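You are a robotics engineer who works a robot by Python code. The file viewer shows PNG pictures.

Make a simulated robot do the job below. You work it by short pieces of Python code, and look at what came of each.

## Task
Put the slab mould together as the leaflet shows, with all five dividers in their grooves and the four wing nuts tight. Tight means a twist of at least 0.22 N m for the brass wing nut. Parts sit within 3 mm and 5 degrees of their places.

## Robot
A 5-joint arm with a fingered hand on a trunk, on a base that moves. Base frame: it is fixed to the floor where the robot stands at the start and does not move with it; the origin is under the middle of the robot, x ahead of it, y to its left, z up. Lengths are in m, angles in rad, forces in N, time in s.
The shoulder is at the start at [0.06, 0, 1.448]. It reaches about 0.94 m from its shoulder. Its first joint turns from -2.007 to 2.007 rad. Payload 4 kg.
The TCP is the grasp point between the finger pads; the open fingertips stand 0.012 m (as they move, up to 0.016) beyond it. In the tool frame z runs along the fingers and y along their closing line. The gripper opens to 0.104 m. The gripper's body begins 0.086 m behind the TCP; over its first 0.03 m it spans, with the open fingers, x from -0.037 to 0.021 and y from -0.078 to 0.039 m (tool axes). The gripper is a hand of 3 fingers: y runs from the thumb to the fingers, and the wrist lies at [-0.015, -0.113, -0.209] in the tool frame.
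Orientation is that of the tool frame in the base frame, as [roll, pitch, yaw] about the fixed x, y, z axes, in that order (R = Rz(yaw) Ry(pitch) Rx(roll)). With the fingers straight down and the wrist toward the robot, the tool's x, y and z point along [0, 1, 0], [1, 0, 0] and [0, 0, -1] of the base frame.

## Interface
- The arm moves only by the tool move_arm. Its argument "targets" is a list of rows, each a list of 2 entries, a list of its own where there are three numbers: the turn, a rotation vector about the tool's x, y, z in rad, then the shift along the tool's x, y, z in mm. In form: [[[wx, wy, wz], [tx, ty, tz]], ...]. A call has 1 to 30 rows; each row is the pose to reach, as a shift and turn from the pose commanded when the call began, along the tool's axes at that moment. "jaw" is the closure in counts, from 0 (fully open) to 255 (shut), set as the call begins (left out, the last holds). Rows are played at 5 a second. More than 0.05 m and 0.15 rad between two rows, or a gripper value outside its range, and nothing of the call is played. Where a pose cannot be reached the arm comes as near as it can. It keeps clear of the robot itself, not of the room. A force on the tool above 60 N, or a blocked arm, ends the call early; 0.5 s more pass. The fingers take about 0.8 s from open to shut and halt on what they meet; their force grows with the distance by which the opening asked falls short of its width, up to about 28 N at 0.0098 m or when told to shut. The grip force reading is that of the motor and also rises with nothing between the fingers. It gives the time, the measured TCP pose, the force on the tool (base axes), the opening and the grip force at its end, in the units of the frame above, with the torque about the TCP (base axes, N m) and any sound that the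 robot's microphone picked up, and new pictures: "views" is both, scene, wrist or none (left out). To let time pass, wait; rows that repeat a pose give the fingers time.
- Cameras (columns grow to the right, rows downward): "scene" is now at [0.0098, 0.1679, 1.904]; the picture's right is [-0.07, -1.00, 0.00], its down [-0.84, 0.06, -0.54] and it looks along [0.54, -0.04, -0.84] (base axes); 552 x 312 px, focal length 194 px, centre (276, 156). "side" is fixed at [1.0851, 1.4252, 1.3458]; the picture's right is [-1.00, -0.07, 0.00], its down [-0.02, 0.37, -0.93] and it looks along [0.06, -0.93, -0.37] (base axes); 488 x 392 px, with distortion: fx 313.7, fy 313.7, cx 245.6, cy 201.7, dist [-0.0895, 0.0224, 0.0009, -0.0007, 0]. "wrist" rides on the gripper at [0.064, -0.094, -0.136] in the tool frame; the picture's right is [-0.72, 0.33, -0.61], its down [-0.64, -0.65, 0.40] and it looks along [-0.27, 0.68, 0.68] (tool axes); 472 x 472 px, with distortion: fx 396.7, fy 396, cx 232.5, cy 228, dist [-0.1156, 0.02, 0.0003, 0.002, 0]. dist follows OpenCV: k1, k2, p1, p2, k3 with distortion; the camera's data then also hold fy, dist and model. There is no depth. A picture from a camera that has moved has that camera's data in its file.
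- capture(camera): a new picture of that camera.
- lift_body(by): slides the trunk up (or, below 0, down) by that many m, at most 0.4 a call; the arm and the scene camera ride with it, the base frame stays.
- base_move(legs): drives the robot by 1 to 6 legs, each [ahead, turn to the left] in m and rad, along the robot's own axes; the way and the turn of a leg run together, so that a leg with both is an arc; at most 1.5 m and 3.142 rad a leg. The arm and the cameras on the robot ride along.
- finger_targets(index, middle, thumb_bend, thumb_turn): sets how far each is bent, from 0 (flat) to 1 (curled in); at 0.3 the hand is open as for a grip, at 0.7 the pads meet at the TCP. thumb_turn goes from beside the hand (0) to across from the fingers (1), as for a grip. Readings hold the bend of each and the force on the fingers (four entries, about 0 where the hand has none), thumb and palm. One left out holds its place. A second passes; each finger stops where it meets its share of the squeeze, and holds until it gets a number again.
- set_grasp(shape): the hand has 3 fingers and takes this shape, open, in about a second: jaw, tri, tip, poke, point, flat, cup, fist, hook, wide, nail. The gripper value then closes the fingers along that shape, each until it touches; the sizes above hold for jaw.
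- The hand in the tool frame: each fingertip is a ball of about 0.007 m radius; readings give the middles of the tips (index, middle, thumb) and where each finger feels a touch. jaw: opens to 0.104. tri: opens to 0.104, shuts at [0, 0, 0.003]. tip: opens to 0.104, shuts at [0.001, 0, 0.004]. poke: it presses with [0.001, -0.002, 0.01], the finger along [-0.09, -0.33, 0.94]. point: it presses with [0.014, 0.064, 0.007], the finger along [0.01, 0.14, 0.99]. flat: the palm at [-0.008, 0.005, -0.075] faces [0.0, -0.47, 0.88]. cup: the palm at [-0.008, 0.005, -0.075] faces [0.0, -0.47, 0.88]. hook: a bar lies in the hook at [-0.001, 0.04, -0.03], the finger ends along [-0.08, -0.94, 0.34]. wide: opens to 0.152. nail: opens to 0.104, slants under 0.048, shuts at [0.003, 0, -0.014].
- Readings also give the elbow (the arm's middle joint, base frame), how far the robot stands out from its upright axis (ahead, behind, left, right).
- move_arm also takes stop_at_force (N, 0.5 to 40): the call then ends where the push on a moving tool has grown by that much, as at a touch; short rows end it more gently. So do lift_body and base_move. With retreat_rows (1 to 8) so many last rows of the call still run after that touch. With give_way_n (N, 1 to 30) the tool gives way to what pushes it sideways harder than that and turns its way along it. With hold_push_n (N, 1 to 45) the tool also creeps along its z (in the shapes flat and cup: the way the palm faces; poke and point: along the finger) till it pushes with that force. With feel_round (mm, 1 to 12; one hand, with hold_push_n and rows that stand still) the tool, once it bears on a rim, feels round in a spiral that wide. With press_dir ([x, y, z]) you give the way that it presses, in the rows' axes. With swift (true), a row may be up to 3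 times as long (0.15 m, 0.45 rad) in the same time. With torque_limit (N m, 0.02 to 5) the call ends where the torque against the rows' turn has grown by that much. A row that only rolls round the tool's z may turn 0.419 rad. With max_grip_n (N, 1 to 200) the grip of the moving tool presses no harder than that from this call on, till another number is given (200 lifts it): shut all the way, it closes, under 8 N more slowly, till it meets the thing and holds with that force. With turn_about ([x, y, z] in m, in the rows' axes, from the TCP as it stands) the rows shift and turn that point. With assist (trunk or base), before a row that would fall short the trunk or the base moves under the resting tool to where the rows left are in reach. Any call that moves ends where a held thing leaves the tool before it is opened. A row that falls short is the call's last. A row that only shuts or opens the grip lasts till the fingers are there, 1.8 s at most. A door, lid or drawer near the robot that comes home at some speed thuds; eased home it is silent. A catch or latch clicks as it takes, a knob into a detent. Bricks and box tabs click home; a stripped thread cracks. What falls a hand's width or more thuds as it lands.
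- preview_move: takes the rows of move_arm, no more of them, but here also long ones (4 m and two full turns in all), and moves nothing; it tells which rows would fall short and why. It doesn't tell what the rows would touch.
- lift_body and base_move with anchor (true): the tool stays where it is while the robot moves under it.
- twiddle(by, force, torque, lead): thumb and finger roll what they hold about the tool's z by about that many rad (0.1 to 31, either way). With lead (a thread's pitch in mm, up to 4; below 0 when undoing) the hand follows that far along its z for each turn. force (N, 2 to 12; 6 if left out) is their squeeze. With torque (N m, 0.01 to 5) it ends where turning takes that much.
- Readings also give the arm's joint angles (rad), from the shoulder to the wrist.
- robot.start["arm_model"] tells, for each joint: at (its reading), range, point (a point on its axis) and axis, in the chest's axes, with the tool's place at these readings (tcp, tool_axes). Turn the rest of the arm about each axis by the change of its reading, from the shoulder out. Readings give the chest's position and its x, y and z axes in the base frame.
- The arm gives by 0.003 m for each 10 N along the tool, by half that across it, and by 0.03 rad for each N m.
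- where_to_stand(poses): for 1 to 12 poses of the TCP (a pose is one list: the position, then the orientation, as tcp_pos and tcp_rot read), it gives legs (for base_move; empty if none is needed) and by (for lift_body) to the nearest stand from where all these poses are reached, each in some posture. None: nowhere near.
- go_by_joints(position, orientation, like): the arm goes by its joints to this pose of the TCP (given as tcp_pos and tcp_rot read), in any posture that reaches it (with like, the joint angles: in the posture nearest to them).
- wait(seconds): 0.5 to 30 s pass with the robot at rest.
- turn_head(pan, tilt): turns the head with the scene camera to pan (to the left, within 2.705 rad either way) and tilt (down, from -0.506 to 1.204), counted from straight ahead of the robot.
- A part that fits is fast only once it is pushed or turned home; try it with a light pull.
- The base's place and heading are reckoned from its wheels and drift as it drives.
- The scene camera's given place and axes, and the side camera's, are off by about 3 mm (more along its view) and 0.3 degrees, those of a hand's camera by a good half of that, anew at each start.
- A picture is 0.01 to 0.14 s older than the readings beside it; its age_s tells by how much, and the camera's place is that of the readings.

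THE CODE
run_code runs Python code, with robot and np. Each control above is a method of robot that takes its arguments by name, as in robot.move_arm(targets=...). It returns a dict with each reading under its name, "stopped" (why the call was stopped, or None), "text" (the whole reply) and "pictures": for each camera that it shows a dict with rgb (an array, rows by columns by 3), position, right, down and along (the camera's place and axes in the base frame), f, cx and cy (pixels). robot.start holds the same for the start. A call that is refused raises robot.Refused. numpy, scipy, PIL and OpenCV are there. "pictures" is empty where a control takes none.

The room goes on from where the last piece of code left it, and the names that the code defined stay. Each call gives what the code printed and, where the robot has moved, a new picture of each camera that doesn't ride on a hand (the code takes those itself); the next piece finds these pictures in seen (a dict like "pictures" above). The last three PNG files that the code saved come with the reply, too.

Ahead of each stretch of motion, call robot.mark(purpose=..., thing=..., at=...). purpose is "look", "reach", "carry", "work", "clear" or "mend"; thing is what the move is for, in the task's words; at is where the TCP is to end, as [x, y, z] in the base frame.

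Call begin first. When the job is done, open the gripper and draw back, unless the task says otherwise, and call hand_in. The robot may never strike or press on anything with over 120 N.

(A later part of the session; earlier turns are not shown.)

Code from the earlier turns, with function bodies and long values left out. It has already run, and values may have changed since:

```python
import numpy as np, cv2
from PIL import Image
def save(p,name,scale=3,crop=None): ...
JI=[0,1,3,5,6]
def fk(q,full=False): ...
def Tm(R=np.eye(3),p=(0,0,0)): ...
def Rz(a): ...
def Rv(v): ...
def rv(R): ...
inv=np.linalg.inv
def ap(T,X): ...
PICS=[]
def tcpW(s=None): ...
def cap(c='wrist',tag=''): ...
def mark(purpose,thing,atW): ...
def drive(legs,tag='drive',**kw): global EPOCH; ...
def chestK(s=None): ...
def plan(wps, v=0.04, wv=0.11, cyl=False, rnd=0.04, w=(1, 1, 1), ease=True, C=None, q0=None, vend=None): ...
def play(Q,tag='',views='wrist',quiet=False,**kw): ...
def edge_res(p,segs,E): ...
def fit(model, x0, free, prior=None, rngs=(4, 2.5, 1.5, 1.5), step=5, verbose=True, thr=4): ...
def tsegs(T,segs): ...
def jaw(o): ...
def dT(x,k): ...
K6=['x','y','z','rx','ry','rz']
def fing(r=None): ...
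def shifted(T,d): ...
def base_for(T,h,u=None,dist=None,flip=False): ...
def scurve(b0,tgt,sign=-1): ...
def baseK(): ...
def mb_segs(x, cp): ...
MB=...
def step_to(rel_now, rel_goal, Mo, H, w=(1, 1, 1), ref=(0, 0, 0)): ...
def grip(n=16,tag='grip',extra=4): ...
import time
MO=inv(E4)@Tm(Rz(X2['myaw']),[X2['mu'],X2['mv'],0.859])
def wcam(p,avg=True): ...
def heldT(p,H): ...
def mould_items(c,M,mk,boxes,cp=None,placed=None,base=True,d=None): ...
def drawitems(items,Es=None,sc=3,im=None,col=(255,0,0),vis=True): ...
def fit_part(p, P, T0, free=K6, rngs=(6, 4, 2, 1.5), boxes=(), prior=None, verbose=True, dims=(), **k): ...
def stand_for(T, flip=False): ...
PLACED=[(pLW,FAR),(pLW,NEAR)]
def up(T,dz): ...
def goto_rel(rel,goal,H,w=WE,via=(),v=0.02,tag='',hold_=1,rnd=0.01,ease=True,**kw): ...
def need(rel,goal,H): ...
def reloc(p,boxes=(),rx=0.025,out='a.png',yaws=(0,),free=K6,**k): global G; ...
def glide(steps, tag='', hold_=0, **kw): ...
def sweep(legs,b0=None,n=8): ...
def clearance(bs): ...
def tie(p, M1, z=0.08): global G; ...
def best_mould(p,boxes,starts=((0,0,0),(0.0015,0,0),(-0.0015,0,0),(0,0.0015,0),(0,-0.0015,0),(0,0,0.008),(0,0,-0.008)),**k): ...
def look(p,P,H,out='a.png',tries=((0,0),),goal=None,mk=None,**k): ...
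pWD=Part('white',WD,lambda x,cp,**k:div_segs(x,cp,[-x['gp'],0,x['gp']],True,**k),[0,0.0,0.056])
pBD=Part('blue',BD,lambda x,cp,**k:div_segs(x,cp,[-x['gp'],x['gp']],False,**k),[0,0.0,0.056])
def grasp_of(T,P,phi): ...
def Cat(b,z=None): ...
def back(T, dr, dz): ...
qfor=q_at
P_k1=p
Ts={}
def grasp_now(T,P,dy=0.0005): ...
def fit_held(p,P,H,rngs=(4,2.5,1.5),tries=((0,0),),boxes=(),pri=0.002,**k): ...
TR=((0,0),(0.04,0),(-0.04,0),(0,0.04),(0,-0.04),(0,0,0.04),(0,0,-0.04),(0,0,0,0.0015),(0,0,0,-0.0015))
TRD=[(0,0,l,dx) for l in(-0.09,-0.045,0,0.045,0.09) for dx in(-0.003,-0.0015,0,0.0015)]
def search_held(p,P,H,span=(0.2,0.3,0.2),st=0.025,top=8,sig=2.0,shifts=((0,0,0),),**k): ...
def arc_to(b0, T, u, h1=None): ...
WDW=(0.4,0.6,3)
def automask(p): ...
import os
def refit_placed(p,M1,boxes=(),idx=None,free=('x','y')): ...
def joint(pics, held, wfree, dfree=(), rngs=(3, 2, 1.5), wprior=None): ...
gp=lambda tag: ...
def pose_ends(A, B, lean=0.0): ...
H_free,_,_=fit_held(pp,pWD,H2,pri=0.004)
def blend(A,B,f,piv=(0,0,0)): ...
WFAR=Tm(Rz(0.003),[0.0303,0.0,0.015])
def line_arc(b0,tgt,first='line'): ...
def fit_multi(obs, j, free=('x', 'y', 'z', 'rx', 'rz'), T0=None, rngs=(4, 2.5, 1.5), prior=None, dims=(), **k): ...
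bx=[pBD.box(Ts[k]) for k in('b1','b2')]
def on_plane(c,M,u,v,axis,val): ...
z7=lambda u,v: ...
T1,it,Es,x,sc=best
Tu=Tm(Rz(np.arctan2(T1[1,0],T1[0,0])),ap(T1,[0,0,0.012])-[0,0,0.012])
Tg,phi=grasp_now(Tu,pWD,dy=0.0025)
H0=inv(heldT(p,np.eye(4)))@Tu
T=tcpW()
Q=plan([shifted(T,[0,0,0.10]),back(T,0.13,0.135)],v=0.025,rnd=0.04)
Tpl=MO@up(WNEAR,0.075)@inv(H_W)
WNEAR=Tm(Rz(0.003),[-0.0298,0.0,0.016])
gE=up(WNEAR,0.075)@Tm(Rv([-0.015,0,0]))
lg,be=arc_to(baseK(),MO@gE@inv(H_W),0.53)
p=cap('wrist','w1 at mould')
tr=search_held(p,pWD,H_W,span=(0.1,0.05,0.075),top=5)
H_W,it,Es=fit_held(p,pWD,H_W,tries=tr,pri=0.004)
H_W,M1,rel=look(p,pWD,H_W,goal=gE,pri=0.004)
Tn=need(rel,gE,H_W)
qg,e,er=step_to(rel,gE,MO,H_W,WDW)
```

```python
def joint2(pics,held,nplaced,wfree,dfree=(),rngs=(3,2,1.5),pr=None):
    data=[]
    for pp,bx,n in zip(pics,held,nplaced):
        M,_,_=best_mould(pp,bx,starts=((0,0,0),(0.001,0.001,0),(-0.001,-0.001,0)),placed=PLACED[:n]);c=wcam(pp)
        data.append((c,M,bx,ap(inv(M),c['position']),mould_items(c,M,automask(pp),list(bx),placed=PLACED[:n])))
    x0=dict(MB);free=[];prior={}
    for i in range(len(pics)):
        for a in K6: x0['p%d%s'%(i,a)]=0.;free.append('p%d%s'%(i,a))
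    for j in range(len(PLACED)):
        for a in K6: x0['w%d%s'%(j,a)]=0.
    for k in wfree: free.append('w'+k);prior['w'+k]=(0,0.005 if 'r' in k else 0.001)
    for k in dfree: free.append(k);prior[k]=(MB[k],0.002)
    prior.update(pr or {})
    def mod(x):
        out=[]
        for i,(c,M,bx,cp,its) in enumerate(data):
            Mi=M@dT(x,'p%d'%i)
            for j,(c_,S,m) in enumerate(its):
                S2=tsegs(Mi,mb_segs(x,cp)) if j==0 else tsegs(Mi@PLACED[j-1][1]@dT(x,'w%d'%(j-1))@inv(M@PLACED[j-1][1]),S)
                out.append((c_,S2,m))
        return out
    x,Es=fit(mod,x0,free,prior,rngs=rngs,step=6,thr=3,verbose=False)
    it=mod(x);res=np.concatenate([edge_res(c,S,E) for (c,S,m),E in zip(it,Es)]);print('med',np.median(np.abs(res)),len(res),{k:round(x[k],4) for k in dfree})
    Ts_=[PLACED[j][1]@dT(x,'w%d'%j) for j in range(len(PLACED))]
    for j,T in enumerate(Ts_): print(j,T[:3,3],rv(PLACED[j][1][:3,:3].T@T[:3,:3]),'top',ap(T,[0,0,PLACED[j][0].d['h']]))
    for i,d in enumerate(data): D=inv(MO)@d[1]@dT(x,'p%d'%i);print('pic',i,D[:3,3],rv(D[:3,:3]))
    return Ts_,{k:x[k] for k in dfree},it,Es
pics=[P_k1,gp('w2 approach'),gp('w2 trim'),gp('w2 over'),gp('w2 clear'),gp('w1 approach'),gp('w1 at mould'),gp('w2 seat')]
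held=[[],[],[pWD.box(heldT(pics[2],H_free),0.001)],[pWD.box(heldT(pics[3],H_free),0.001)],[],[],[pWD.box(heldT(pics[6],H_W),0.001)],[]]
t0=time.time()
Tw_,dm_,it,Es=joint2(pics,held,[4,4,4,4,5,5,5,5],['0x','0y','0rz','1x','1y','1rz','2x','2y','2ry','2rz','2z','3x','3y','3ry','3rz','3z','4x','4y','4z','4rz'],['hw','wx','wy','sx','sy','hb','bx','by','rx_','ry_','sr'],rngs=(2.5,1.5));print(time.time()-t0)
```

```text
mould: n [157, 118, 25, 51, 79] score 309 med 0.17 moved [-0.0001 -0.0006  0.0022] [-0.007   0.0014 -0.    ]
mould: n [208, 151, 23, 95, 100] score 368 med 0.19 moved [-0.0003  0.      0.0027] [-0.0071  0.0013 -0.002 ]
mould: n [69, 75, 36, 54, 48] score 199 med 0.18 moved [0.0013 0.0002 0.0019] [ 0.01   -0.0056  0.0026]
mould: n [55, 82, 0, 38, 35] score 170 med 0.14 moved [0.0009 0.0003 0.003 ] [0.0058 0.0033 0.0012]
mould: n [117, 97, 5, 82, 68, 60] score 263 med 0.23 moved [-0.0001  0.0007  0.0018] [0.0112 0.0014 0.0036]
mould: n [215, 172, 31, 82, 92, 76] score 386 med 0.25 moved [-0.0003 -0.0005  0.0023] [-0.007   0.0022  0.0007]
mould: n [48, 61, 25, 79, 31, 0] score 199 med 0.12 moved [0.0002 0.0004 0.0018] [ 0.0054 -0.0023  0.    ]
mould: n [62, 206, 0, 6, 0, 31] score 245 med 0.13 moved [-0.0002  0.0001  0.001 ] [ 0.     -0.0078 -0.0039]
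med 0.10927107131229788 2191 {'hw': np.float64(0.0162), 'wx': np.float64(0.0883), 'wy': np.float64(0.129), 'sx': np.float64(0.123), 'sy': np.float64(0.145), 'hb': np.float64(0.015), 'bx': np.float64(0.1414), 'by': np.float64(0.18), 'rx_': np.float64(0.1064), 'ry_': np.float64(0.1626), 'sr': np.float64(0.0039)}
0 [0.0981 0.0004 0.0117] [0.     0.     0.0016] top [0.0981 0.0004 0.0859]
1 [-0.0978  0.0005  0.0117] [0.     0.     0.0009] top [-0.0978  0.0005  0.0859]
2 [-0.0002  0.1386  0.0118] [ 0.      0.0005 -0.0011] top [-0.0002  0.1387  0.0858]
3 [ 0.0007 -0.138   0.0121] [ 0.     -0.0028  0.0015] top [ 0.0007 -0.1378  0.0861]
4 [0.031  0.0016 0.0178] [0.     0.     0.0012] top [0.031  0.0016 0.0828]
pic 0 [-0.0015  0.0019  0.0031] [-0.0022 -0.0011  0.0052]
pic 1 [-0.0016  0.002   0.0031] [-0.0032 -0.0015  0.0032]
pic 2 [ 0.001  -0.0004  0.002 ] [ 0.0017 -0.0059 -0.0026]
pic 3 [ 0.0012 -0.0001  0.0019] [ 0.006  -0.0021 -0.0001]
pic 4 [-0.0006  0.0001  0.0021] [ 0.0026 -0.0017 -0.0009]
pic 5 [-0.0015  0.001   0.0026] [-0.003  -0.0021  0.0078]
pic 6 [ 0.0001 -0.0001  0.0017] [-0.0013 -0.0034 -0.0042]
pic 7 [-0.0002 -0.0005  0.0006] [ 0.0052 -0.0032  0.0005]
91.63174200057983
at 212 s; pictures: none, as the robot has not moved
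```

```python
MB.update({k:float(v) for k,v in dm_.items()})
for j in range(5): PLACED[j][1][:]=Tw_[j]
PLACED[4][1][2,3]=0.017;PLACED[4][1][0,3]=0.0306
WNEAR=Tm(Rz(0.0034),[-0.02985,0.0006,0.0165])
H_W,M1,rel=look(p,pWD,H_W,goal=gE,pri=0.004,out='b.png');os.remove('b.png')
g=pose_ends([-0.0303,0.1328,0.0895],[-0.0294,-0.1330,0.0975])
r=goto_rel(rel,g,H_W,w=(0.5,0.6,3),v=0.02,tag='w1 over')
p=PICS[-1]
H_W,M1,rel=look(p,pWD,H_W,goal=g,pri=0.004)
o_=refit_placed(p,M1,[pWD.box(heldT(p,H_W),0.001)],idx=(2,3))
```

```text
held: score 218 of 238 turn in hand [0. 0. 0.] grip point [-0.0011 -0.0026  0.005 ]
mould: n [46, 62, 25, 79, 33, 0] score 217 med 0.07 moved [ 0.     -0.0001  0.0017] [-0.0007 -0.0029 -0.004 ]
ends [-0.0328  0.1311  0.145  -0.0358 -0.1347  0.1522] err [-0.0045 -0.0027  0.0576] [-0.0118  0.0377 -0.0147]
left over [0.0022 0.0012 0.0001]
t 213.8 stop None | tcpW [1.021  0.1177 1.0124] y [ 0.9975 -0.0627  0.0328] z [ 0.0671  0.6922 -0.7186] | F [ 0.1542 -0.2761 -1.2   ] M [-0.0257 -0.0252  0.03  ] open 0.0002 grip 13.8 | q [-1.487  0.918  1.953 -0.714  0.99 ] base [ 0.5161 -0.25   -0.8203] chest z 1.3042
   >> ['touch: [[0.0061, 0.0004, 0.0042], [-0.0109, -0.0007, 0.0033], [-0.001, -0.0035, 0.0032]]', "joints allow a turn about the tool's z of: [0.0, 0.0]"]
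held: score 192 of 210 turn in hand [-0.0007  0.0005  0.0015] grip point [-0.0011 -0.0027  0.005 ]
mould: n [41, 105, 38, 66, 32, 0] score 245 med 0.10 moved [ 0.0007 -0.001   0.0013] [ 0.0014 -0.0008  0.0019]
ends [-0.0306  0.1335  0.0908 -0.0302 -0.1323  0.0981] err [-0.0005  0.0007  0.001 ] [ 0.0025  0.0034 -0.0019]
2 ew [-0.0006  0.1397  0.0118] [ 0.  0. -0.] was [-0.0002  0.1386] 65 68
3 ew [-0.0002 -0.1369  0.0121] [ 0.  0. -0.] was [ 0.0007 -0.138 ] 28 32
at 214 s; pictures: scene, side, a.png
```

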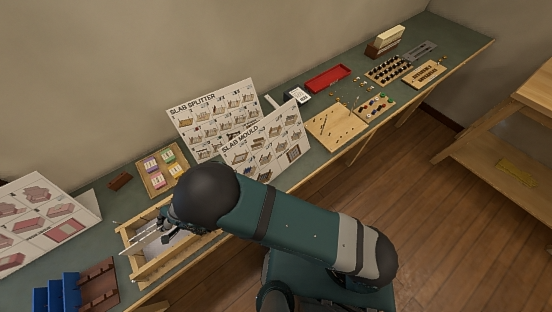

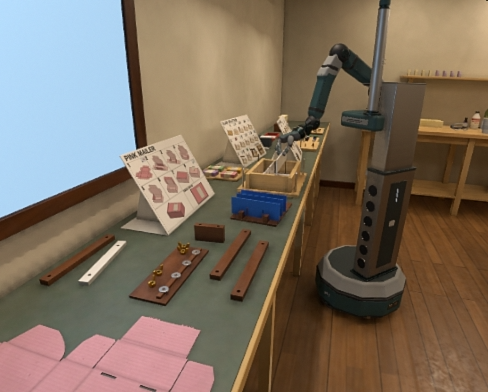

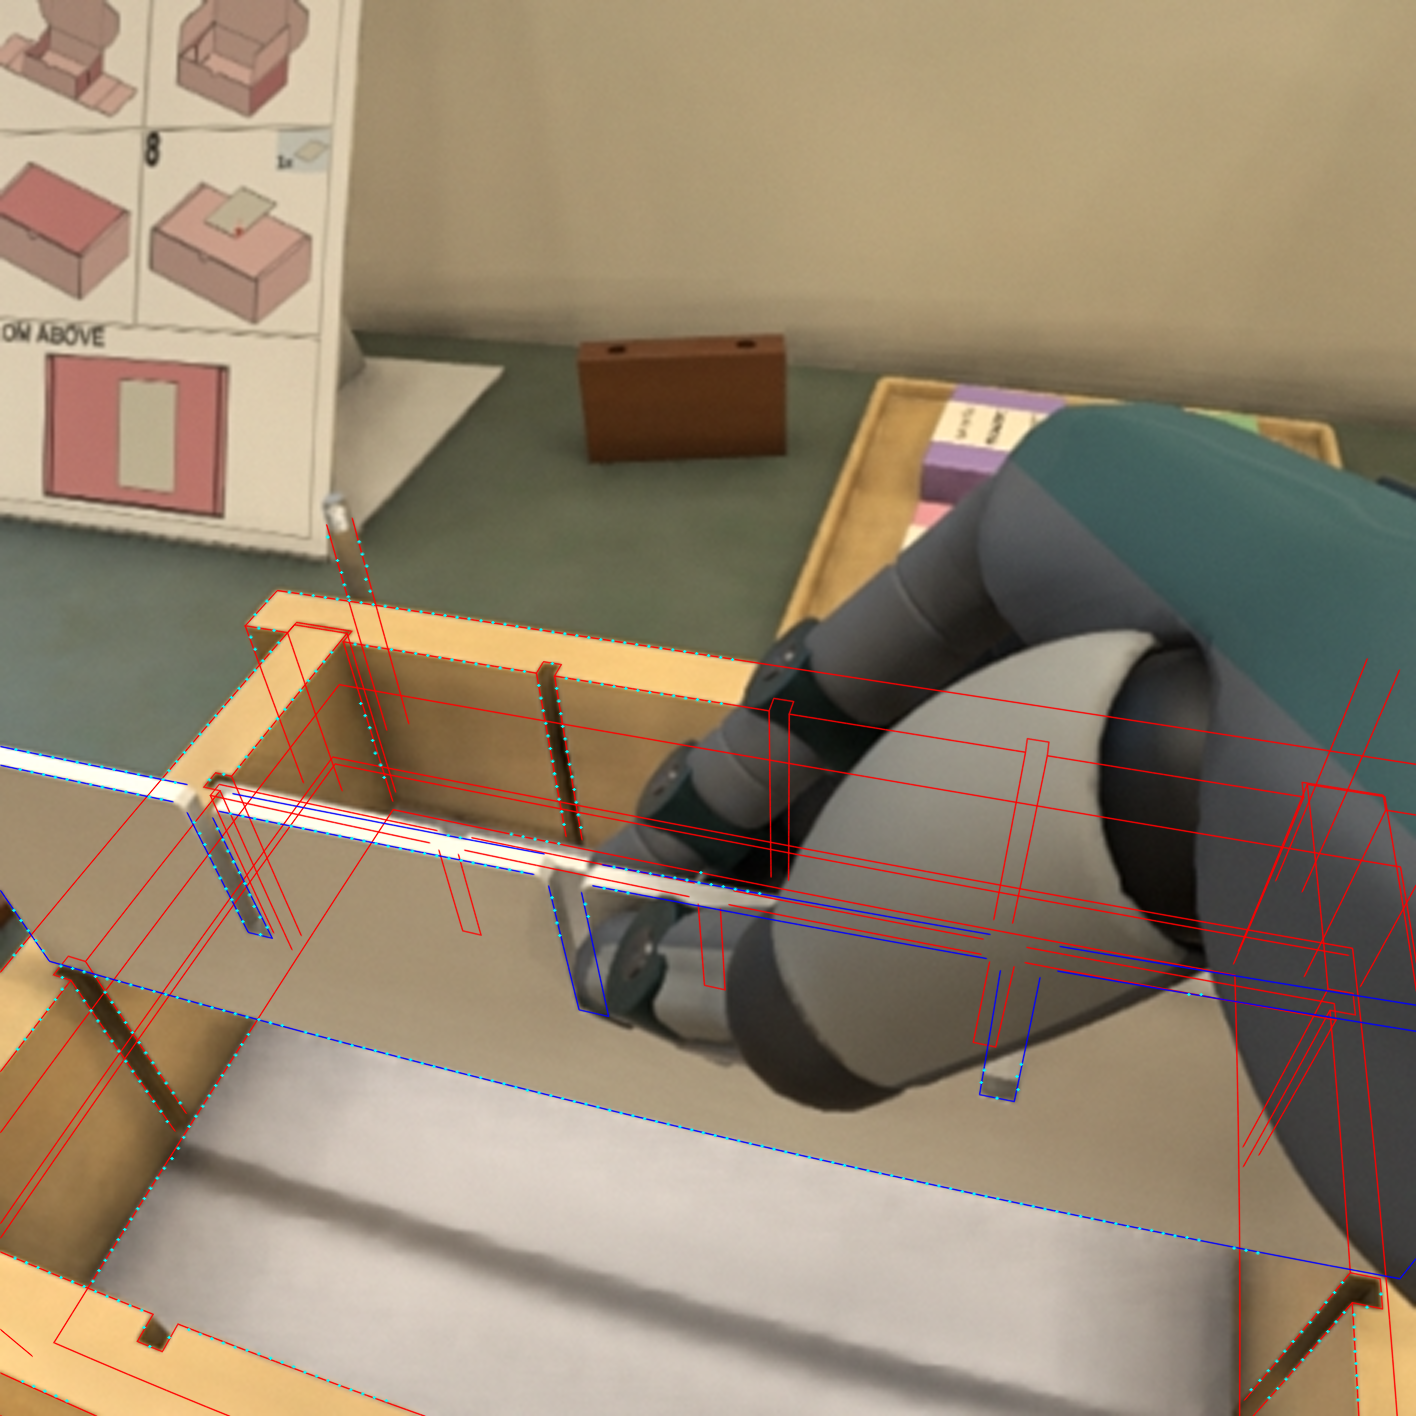

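```python
r=glide([([0.0001,0.0004,-0.009],5)],tag='w1 left in',stop_at_force=1.5)
p=PICS[-1]
H_W,M1,rel=look(p,pWD,H_W,goal=WNEAR,pri=0.004)
o_=refit_placed(p,M1,[pWD.box(heldT(p,H_W),0.001)],idx=(2,3))
im=np.array(Image.open('a.png'));Image.fromarray(np.hstack([cv2.resize(im[860:1160,0:300],None,fx=2.3,fy=2.3),cv2.resize(im[1116:1416,1116:1416],None,fx=2.3,fy=2.3)])).save('a.png')
```

```text
t 215.2 stop None | tcpW [1.0217 0.1185 1.0043] y [ 0.9974 -0.0645  0.0328] z [ 0.0684  0.6921 -0.7186] | F [-0.4116  0.0244 -1.    ] M [-0.0178 -0.0135 -0.02  ] open 0.0002 grip 14.1 | q [-1.485  0.944  1.937 -0.724  0.988] base [ 0.5148 -0.2479 -0.8221] chest z 1.3042
   >> ['touch: [[0.0049, -0.0001, 0.0043], [-0.0117, 0.0003, 0.0027], [-0.0011, -0.0037, 0.0031]]', "joints allow a turn about the tool's z of: [0.0, 0.0]"]
held: score 211 of 233 turn in hand [-0.0024  0.0001 -0.0007] grip point [-0.001  -0.0028  0.0049]
mould: n [42, 109, 41, 66, 32, 45] score 254 med 0.13 moved [0.0004 0.0002 0.0023] [ 0.0017 -0.0006 -0.    ]
ends [-0.0298  0.1333  0.0808 -0.0298 -0.1325  0.0889] err [ 0.     -0.0002  0.0683] [-0.0308  0.0032 -0.0033]
2 ew [-0.0006  0.1386  0.0118] [-0.  0. -0.] was [-0.0002  0.1386] 62 67
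3 ew [ 0.0004 -0.1381  0.0121] [ 0. -0. -0.] was [ 0.0007 -0.138 ] 30 32
at 215 s; pictures: scene, side, a.png
```

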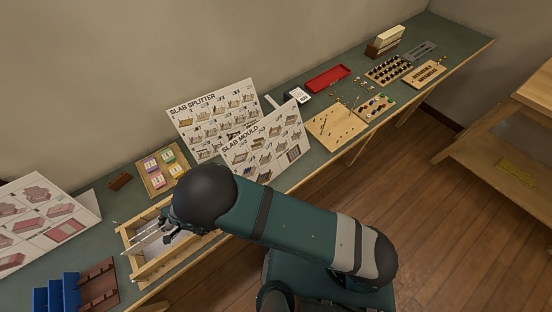

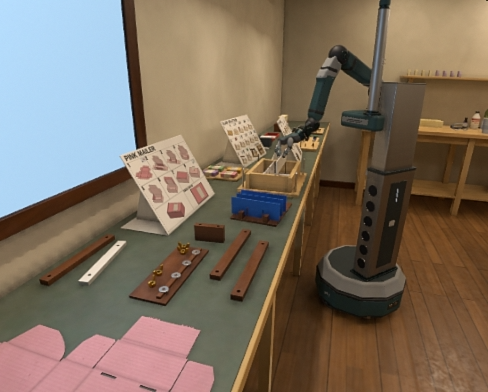

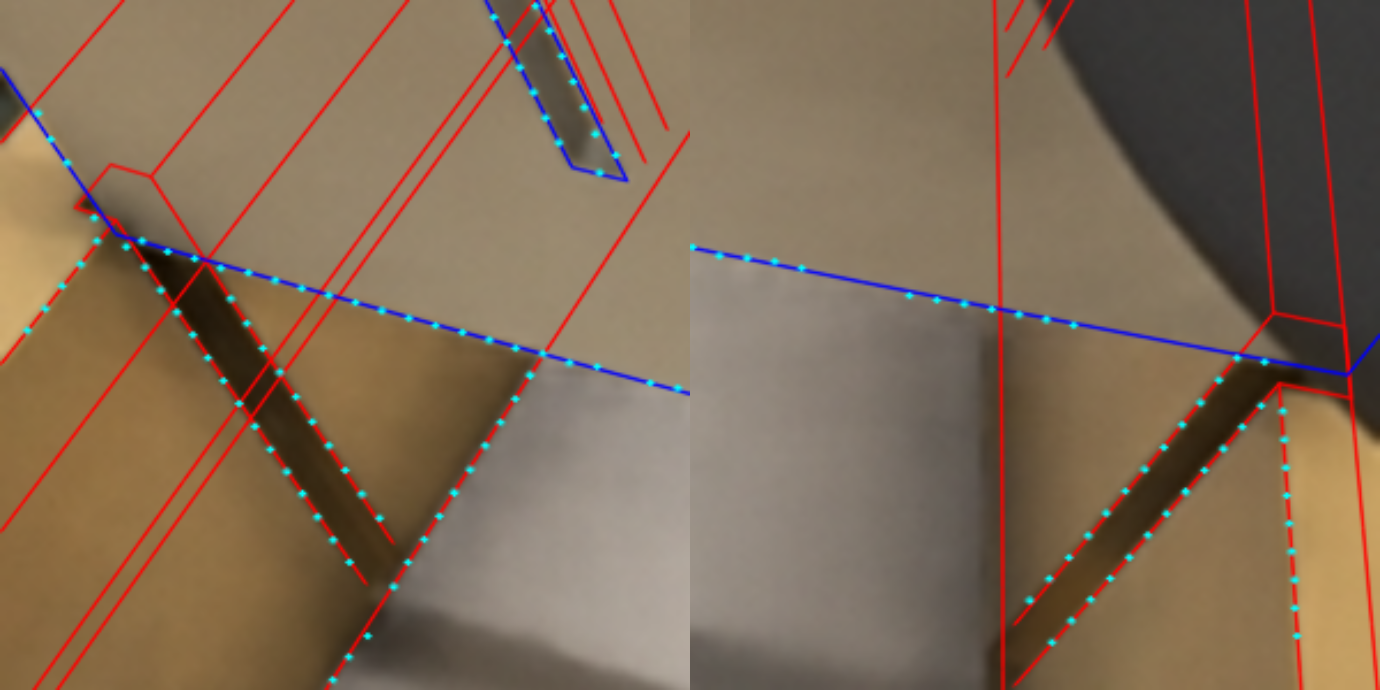

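```python
r=glide([([0,0,-0.010],5),([0,-0.0012,-0.058],10),([0,-0.0014,-0.072],6)],tag='w1 seat',stop_at_force=2.5)
p=PICS[-1]
Th=heldT(p,H_W);M1,it2,Es2=best_mould(p,[pWD.box(Th,0.003)]);rel=inv(M1)@Th;print(ap(rel,[[0,0.133,0],[0,-0.133,0],pWD.piv]))
save(p,'a.png',3)
```

```text
t 217.4 stop stopped in row 8: the force on the tool changed by as much as was asked; the commanded pose now lies on the row's line, as far along as the tool got | tcpW [1.0215 0.1193 0.9863] y [ 0.9974 -0.0645  0.0328] z [ 0.0684  0.6921 -0.7186] | F [-0.7064 -0.0311 -1.1   ] M [-0.0098 -0.0018  0.    ] open 0.0002 grip 13.8 | q [-1.485  0.993  1.911 -0.747  0.988] base [ 0.5145 -0.248  -0.8221] chest z 1.3042
   >> ['touch: [[0.0051, -0.0004, 0.0043], [-0.0129, 0.0005, 0.0033], [-0.0016, -0.0036, 0.0029]]', "joints allow a turn about the tool's z of: [0.0, 0.0]", "stopped in row 8: the force on the tool changed by as much as was asked; the commanded pose now lies on the row's line, as far along as the tool got"]
mould: n [33, 126, 48, 58, 15, 49] score 245 med 0.14 moved [0.0003 0.0004 0.0018] [ 0.002  -0.0022 -0.0009]
[[-0.0294  0.1332  0.0633]
 [-0.0292 -0.1326  0.0713]
 [-0.0291 -0.0096  0.1207]]
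at 217 s; pictures: scene, side, a.png
```

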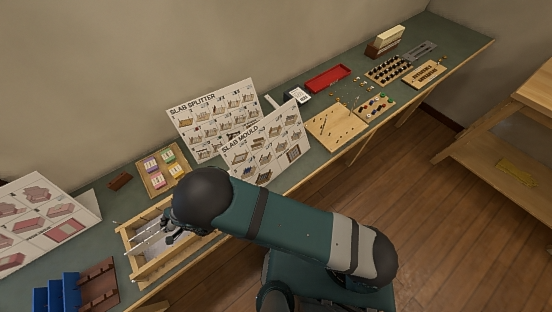

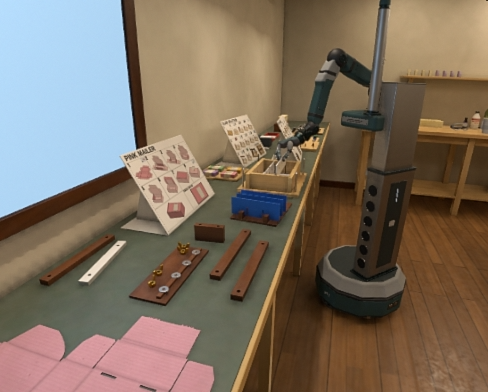

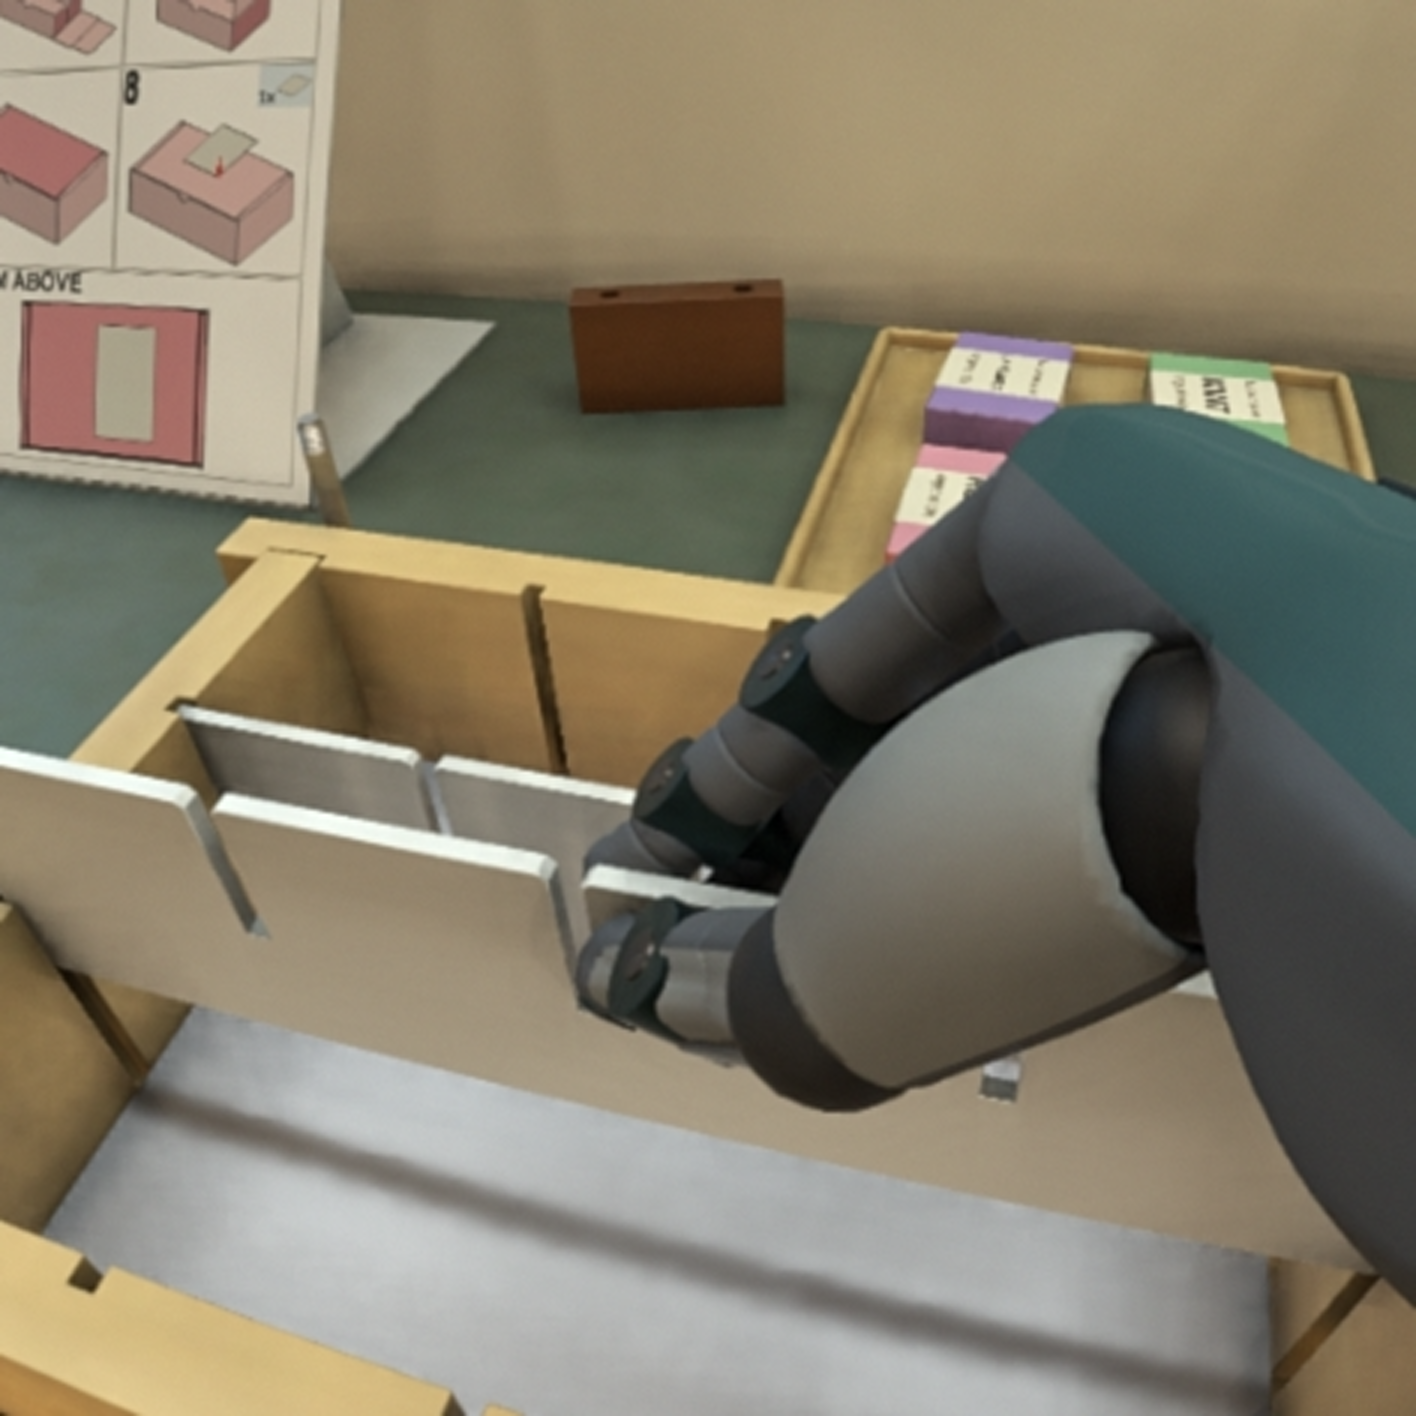

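```python
r=glide([([-0.0005,-0.0012,-0.020],5),([-0.0006,-0.0016,-0.043],6),([-0.0006,-0.0016,-0.055],6)],tag='w1 seat2',stop_at_force=4)
p=PICS[-1]
Th=heldT(p,H_W);M1,it2,Es2=best_mould(p,[pWD.box(Th,0.003)]);rel=inv(M1)@Th;print(ap(rel,[[0,0.133,0],[0,-0.133,0],pWD.piv]))
H_W,it,Es=fit_held(p,pWD,H_W,tries=TR,pri=0.003);rel=inv(M1)@heldT(p,H_W);print(ap(rel,[[0,0.133,0],[0,-0.133,0],pWD.piv]))
Image.fromarray(drawitems(it,Es)).save('a.png')
```

```text
t 221.4 stop stopped in row 17: the force on the tool changed by as much as was asked; the commanded pose now lies on the row's line, as far along as the tool got | tcpW [1.0206 0.1179 0.9356] y [ 0.9972 -0.0665  0.0328] z [ 0.0698  0.692  -0.7186] | F [ 0.289  -0.4544  2.    ] M [-0.0117  0.008  -0.01  ] open 0.0002 grip 13.4 | q [-1.484  1.131  1.833 -0.808  0.988] base [ 0.5145 -0.248  -0.8221] chest z 1.3042
   >> ['touch: [[0.0054, -0.001, 0.0036], [-0.0129, 0.0004, 0.0031], [-0.0002, -0.0041, 0.0033]]', "joints allow a turn about the tool's z of: [0.0, 0.0]", "stopped in row 17: the force on the tool changed by as much as was asked; the commanded pose now lies on the row's line, as far along as the tool got"]
mould: n [20, 185, 94, 65, 0, 50] score 317 med 0.13 moved [-0.0015  0.0012  0.0012] [ 0.0015  0.0001 -0.0018]
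[[-0.0296  0.1319  0.013 ]
 [-0.0296 -0.1339  0.0211]
 [-0.0295 -0.0109  0.0703]]
held: score 223 of 241 turn in hand [0.0286 0.0046 0.0053] grip point [-0.0004 -0.0029  0.0045]
[[-0.0308  0.1337  0.0178]
 [-0.0294 -0.1323  0.0182]
 [-0.0297 -0.0107  0.071 ]]
at 221 s; pictures: scene, side, a.png
```

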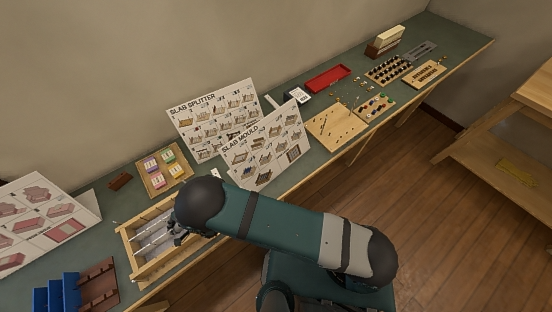

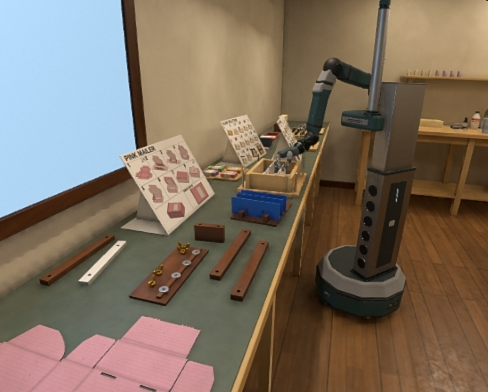

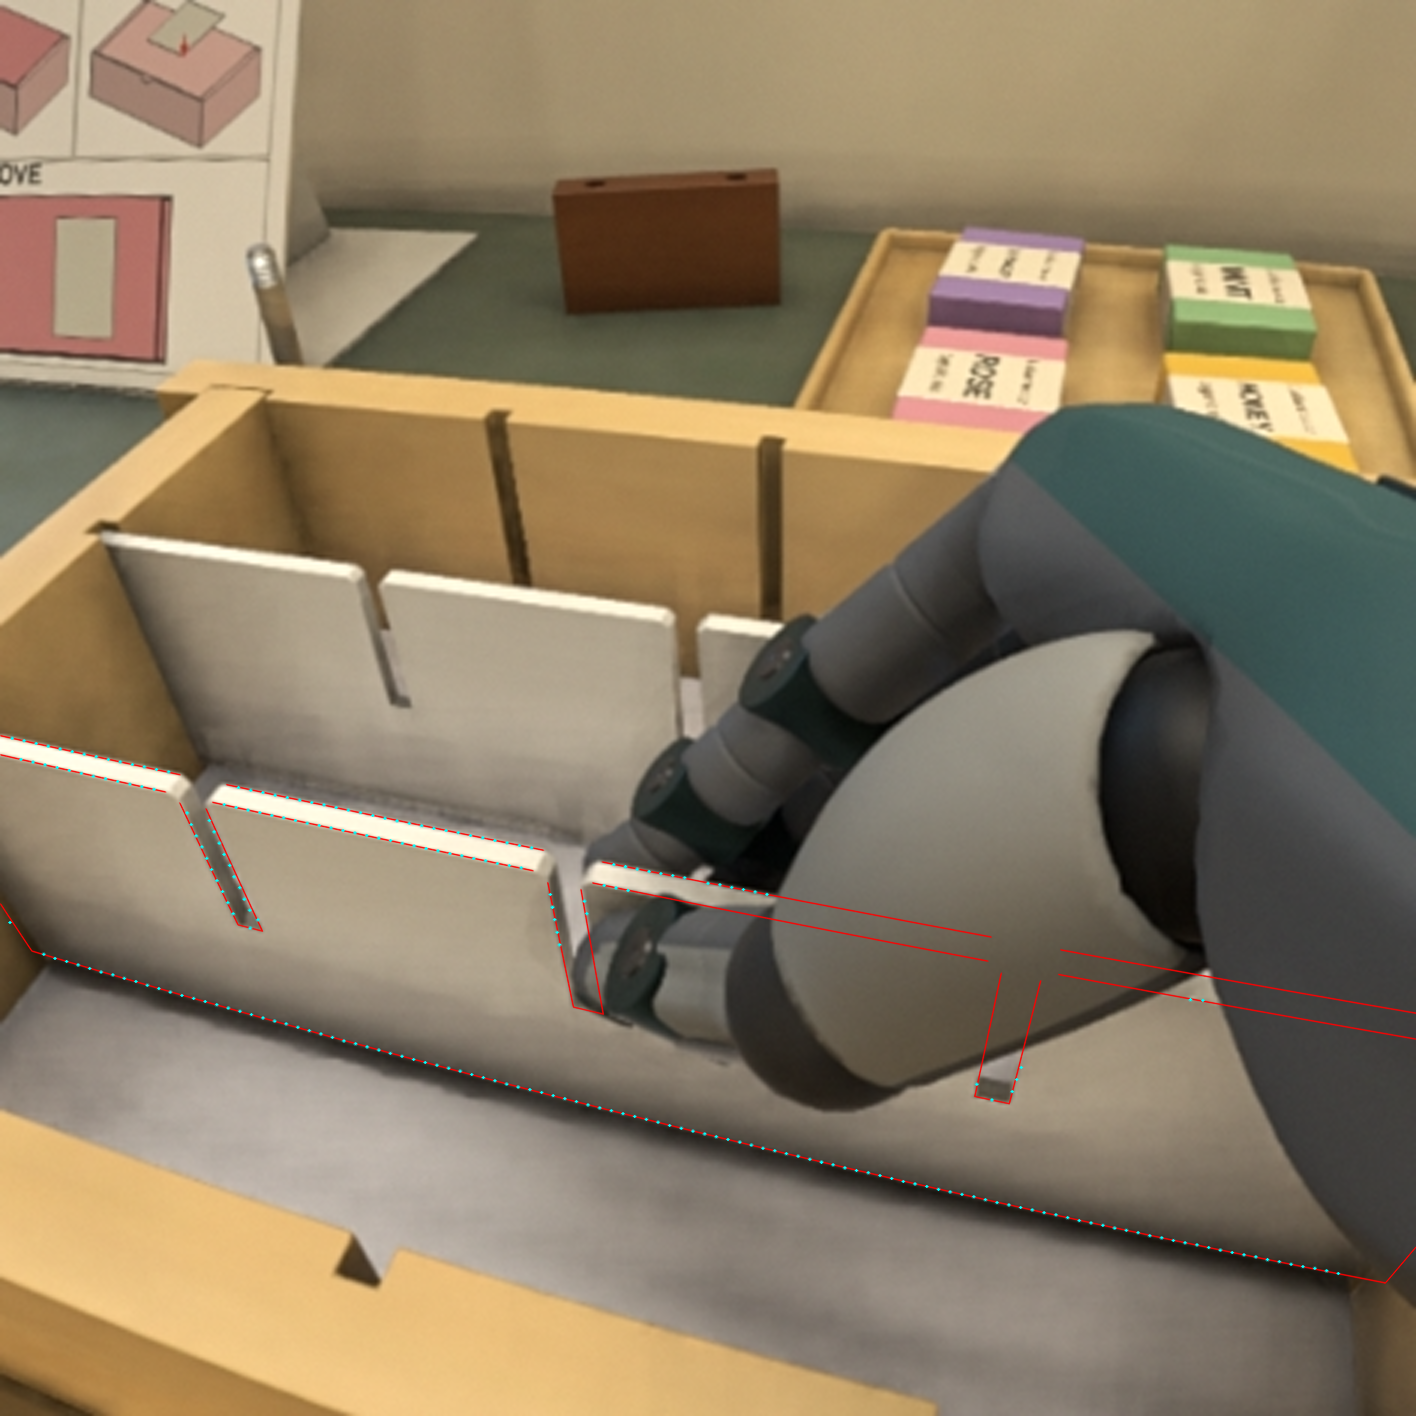

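```python
WNEAR=Tm(Rz(0.004),[-0.0300,0.0007,0.0177]);PLACED.append((pWD,WNEAR));PLACED[4][1][2,3]=0.0177;PLACED[4][1][0,3]=0.031
pBD.piv=np.array([0,0.009,0.054])
BL=[Tm(Rz(-np.pi/2),[0.0002,y+0.0005,0.0177]) for y in(-0.065,0,0.065)]
PHI=np.radians(39)
for k,Tb in zip(('b1','b2','b3'),BL):
    Tg=grasp_of(Ts[k],pBD,PHI);Tpl=grasp_of(MO@Tb,pBD,PHI)
    for T,u in ((Tg,0.615),(Tpl,0.555)):
        b,dist,az=base_for(T,-1.70,u=u);q=qfor(T,Cat(b));print(k,b,dist,q[JI],clearance([b]))
Tg=grasp_of(Ts['b1'],pBD,PHI);bg,dist,az=base_for(Tg,-1.70,u=0.615)
legs=scurve(baseK(),bg);print(legs,clearance(sweep(legs)))
T=tcpW();Q=plan([shifted(T,[0,0,0.06]),back(T,0.0,0.135)],v=0.04,rnd=0.03)
print(np.array([np.r_[b,(Cat(b)@fk(Q[-1]))[:3,3]] for b in sweep(legs,n=4)]))
```

```text
b1 [ 0.615   1.1435 -1.7   ] 0.545350360872972 [-0.708   1.2596  1.3539 -0.3732  0.9317] 0.25714449551062796
b1 [ 0.555   0.6998 -1.7   ] 0.5867702443995375 [-0.8041  1.3452  1.1332 -0.238   0.9317] 0.036471439005661264
b2 [ 0.615   1.1975 -1.7   ] 0.5561759658939804 [-0.7075  1.2825  1.2981 -0.3402  0.9317] 0.30377035025037785
b2 [ 0.555   0.7665 -1.7   ] 0.5889690804665105 [-0.8041  1.3509  1.1197 -0.2303  0.9317] 0.04053342455440925
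b3 [ 0.615   1.2508 -1.7   ] 0.5664381023318943 [-0.7075  1.3058  1.2425 -0.3079  0.9317] 0.3498655038040197
b3 [ 0.555   0.8332 -1.7   ] 0.5911679165334837 [-0.8041  1.3567  1.1061 -0.2224  0.9317] 0.051173362227026266
[[np.float64(-0.7367378353072176), np.float64(-1.1873630823312946)], [np.float64(-0.7367378353072176), np.float64(0.30749188664784066)]] 0.060472591643112125
[[ 0.4147 -0.0956 -1.117   1.0014  0.1063  1.0706]
 [ 0.3595  0.0794 -1.4138  0.9796  0.1009  1.0706]
 [ 0.3579  0.2629 -1.7107  0.9572  0.1021  1.0706]
 [ 0.4101  0.4389 -2.0075  0.9361  0.1098  1.0706]
 [ 0.4815  0.6086 -1.9306  1.0313  0.3209  1.0706]
 [ 0.5397  0.7833 -1.8537  1.1099  0.5386  1.0706]
 [ 0.5843  0.962  -1.7769  1.1716  0.7618  1.0706]
 [ 0.615   1.1435 -1.7     1.2159  0.9891  1.0706]]
at 221 s; pictures: none, as the robot has not moved
```

```python
mark('clear','second white divider',(chestK()@fk(Q[-1]))[:3,3])
r=play([Q[0]]*2+Q,'w1 clear',jaw=jaw(0.020));pc=PICS[-1]
mark('reach','first blue divider',Tg[:3,3])
r=drive(legs,'to rack 3')
p=cap('wrist','tray pass');P_t4=p
save(pc,'a.png',2);save(p,'b.png',3)
```

```text
t 224.2 stop None | tcpW [1.0209 0.1185 1.0713] y [ 0.9972 -0.0665  0.0328] z [ 0.0698  0.692  -0.7186] | F [ 0.6695  0.2277 -0.4   ] M [-0.0252  0.0258  0.    ] open 0.0207 grip 0.1 | q [-1.484  0.761  2.011 -0.614  0.988] base [ 0.5145 -0.248  -0.8221] chest z 1.3042
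   >> ["joints allow a turn about the tool's z of: [0.0, 0.0]"]
t 232.2 stop None | tcpW [1.2369 0.9883 1.0698] y [ 0.5711 -0.8202  0.0328] z [ 0.5845  0.3783 -0.7179] | F [ 0.6266 -0.0857 -0.5   ] M [-0.0141 -0.0332 -0.02  ] open 0.0207 grip 0.0 | q [-1.485  0.761  2.011 -0.614  0.988] base [ 0.6371  1.1514 -1.7201] chest z 1.3034
at 232 s; pictures: scene, side, a.png, b.png
```

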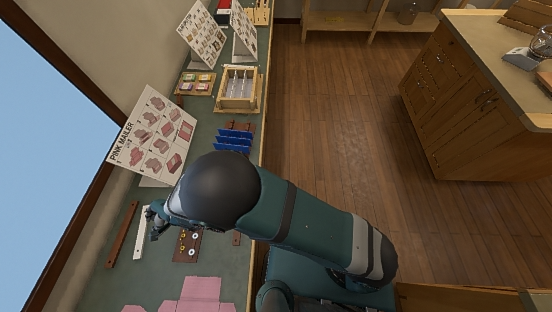

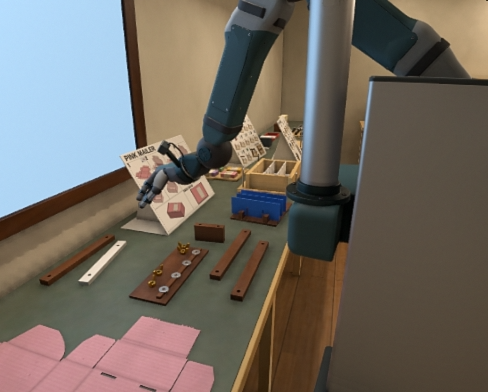

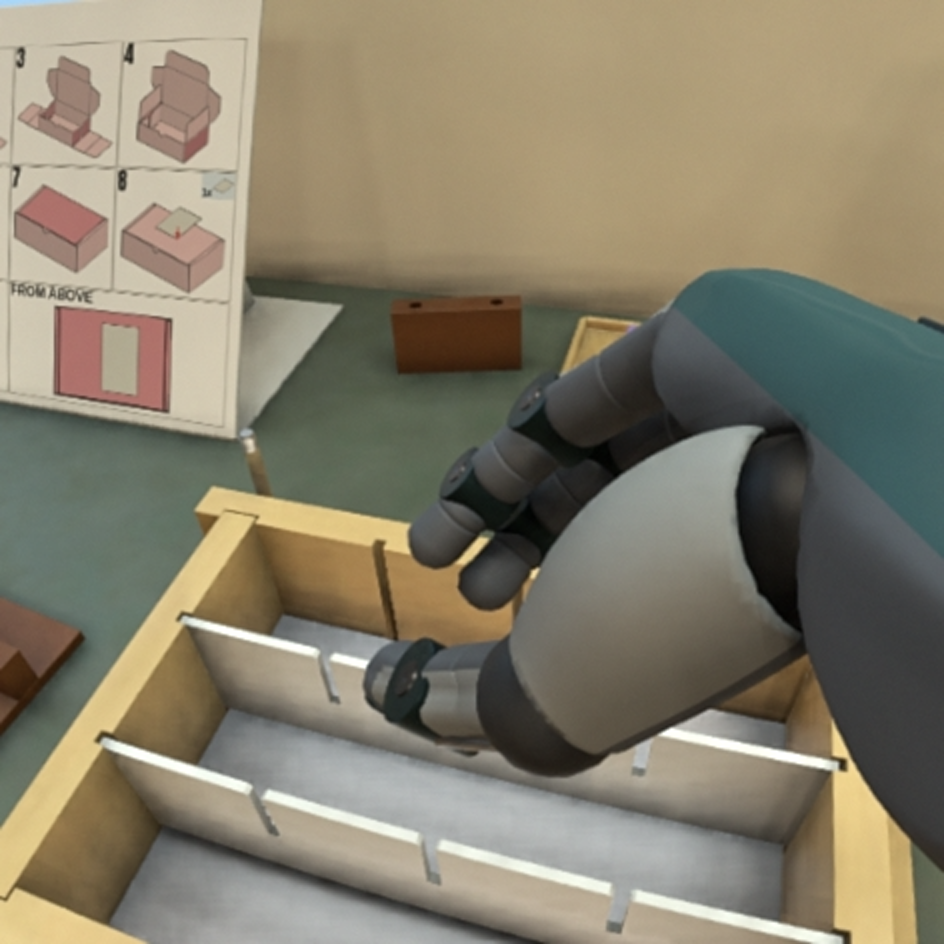

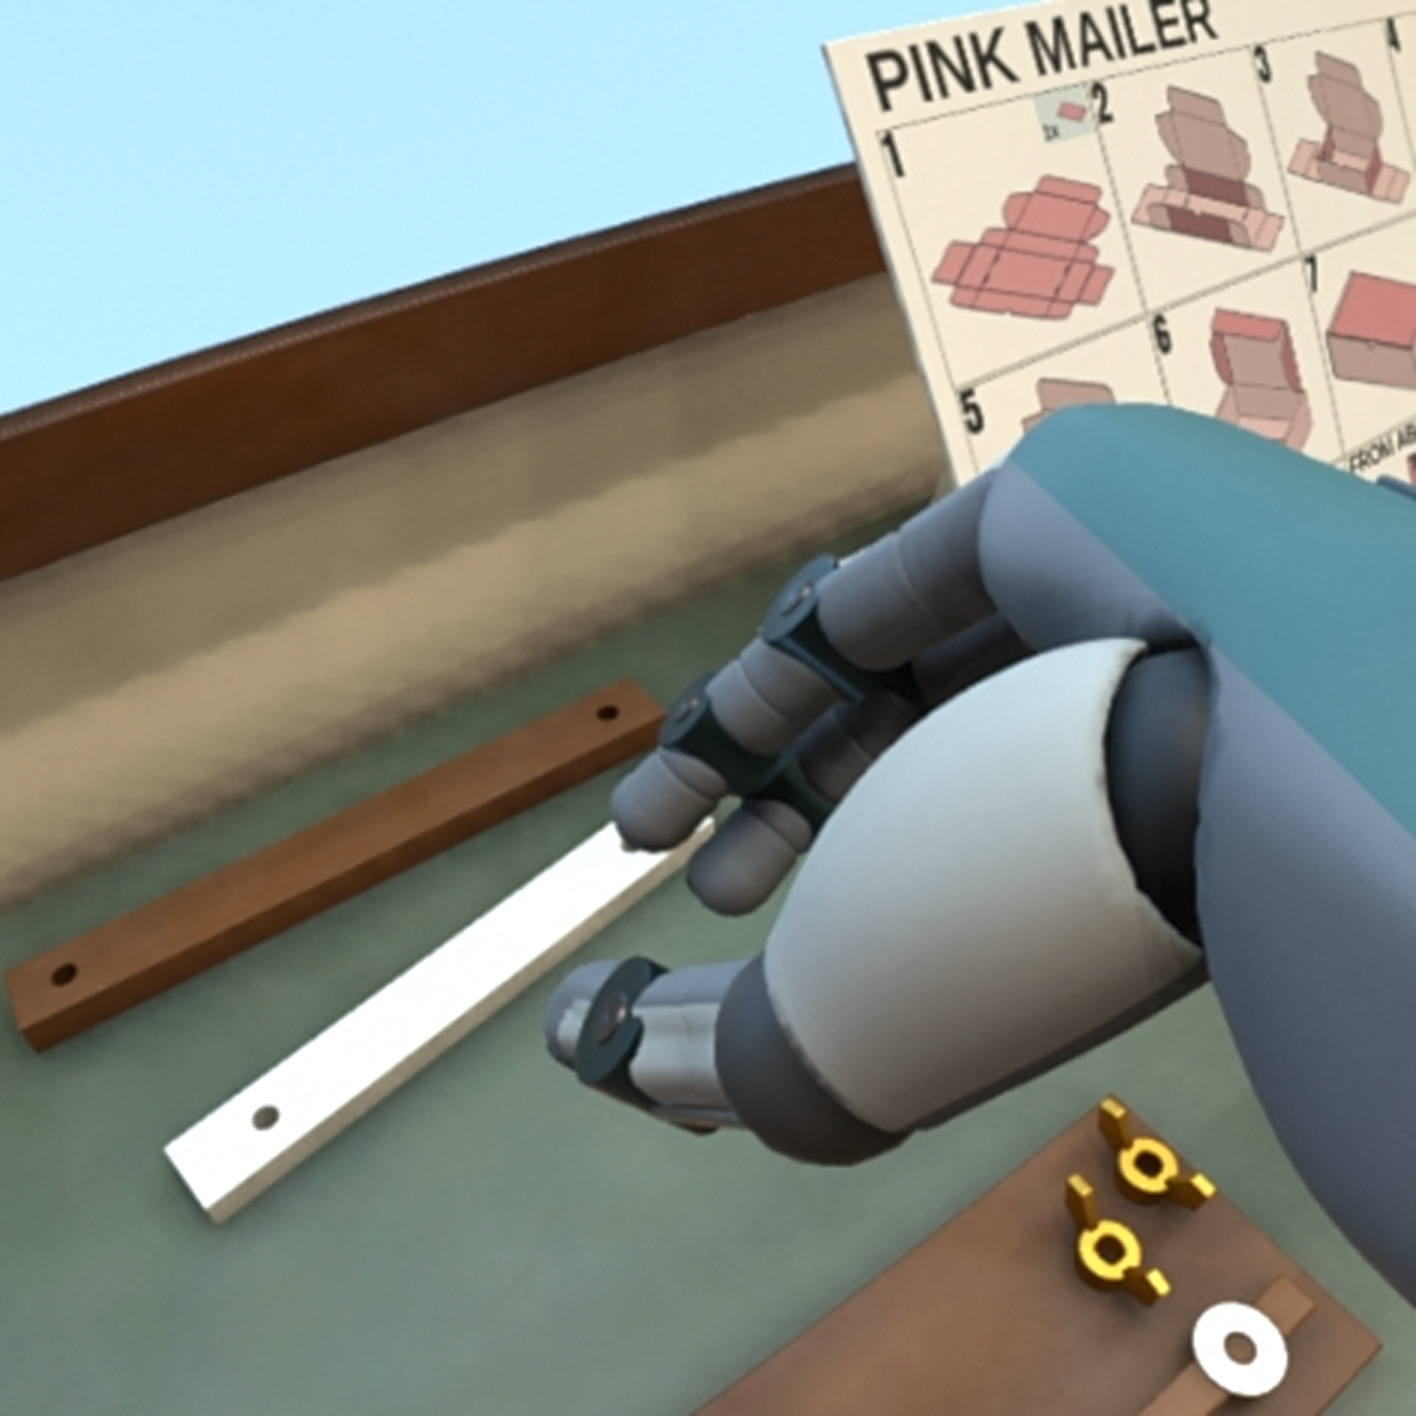

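```python
Tg,phi=grasp_now(Ts['b1'],pBD);print(np.degrees(phi))
Q=plan([shifted(Tg,[0,0,0.11]),shifted(Tg,[0,0,0.06])],v=0.045,rnd=0.05,cyl=True);print(len(Q))
r=play(Q+[Q[-1]],'b1 approach');p=PICS[-1]
d=reloc(p,rx=0.04,yaws=(-0.06,-0.04,-0.02,0,0.02,0.04,0.06),out=None)
M1,it2,Es2=best_mould(p,[]);tie(p,M1)
def find_div(p,P,T0,boxes=()):
    best=None
    for l in(0,0.05,-0.05,0.1,-0.1):
      for dx in(0,0.002,-0.002):
        res=fit_part(p,P,T0@Tm(Rv([0,l,0]),[dx,0,0]),free=('x','y','z','rz','ry'),rngs=(4,2,1.5),prior={'z':(0,0.001)},boxes=boxes,verbose=False)
        if best is None or res[4]>best[4]: best=res
    T1,it,Es,x,sc=best;print(T1[:3,3],rv(Rz(np.pi/2)@T1[:3,:3]),'lean',rv(T0[:3,:3].T@T1[:3,:3])[1],sc,len(Es[0]));return T1,it,Es
im=drawitems(it2,Es2,col=(0,160,0));bx=[pBD.box(Ts['b3'])]
for k in('b2','b1'):
    Ts[k],it,Es=find_div(p,pBD,Ts[k],bx);bx.append(pBD.box(Ts[k]));im=drawitems(it,Es,im=im)
Image.fromarray(im).save('a.png')
Tg,phi=grasp_now(Ts['b1'],pBD);print(np.degrees(phi),baseK())
```

```text
36.17463318899247
17
t 235.8 stop None | tcpW [1.0336 0.4962 0.9908] y [-0.1169 -0.9931 -0.0013] z [ 0.5868 -0.068  -0.8068] | F [ 0.9458  0.3814 -0.4   ] M [-0.0018  0.0098 -0.01  ] open 0.0207 grip 0.1 | q [-0.693  1.098  1.454 -0.279  0.885] base [ 0.6371  1.1513 -1.7191] chest z 1.3034
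   >> ["joints allow a turn about the tool's z of: [0.0, 0.0]"]
n [198, 140, 80, 81, 57, 51, 52] median |res| 0.20 px x=-0.0007(0.0001) y=0.0028(0.0002) z=0.0021(0.0001) rx=-0.0037(0.0004) ry=-0.0035(0.0007) rz=-0.0039(0.0005)
drift [ 0.006  -0.0071  0.0021] [-0.0037 -0.0035 -0.0039]
mould: n [198, 140, 80, 81, 57, 50, 52] score 444 med 0.20 moved [ 0.0003 -0.0003  0.0021] [-0.0038 -0.0038  0.    ]
[1.036  0.5408 0.8732] [ 0.0007 -0.0009 -0.1197] lean 0.0014565026004264418 190 192
[1.0306 0.496  0.8737] [ 0.0006 -0.0015 -0.12  ] lean 0.0009145751277306948 148 150
37.494941077691244 [ 0.6253  1.1559 -1.7107]
at 236 s; pictures: scene, side, a.png
```

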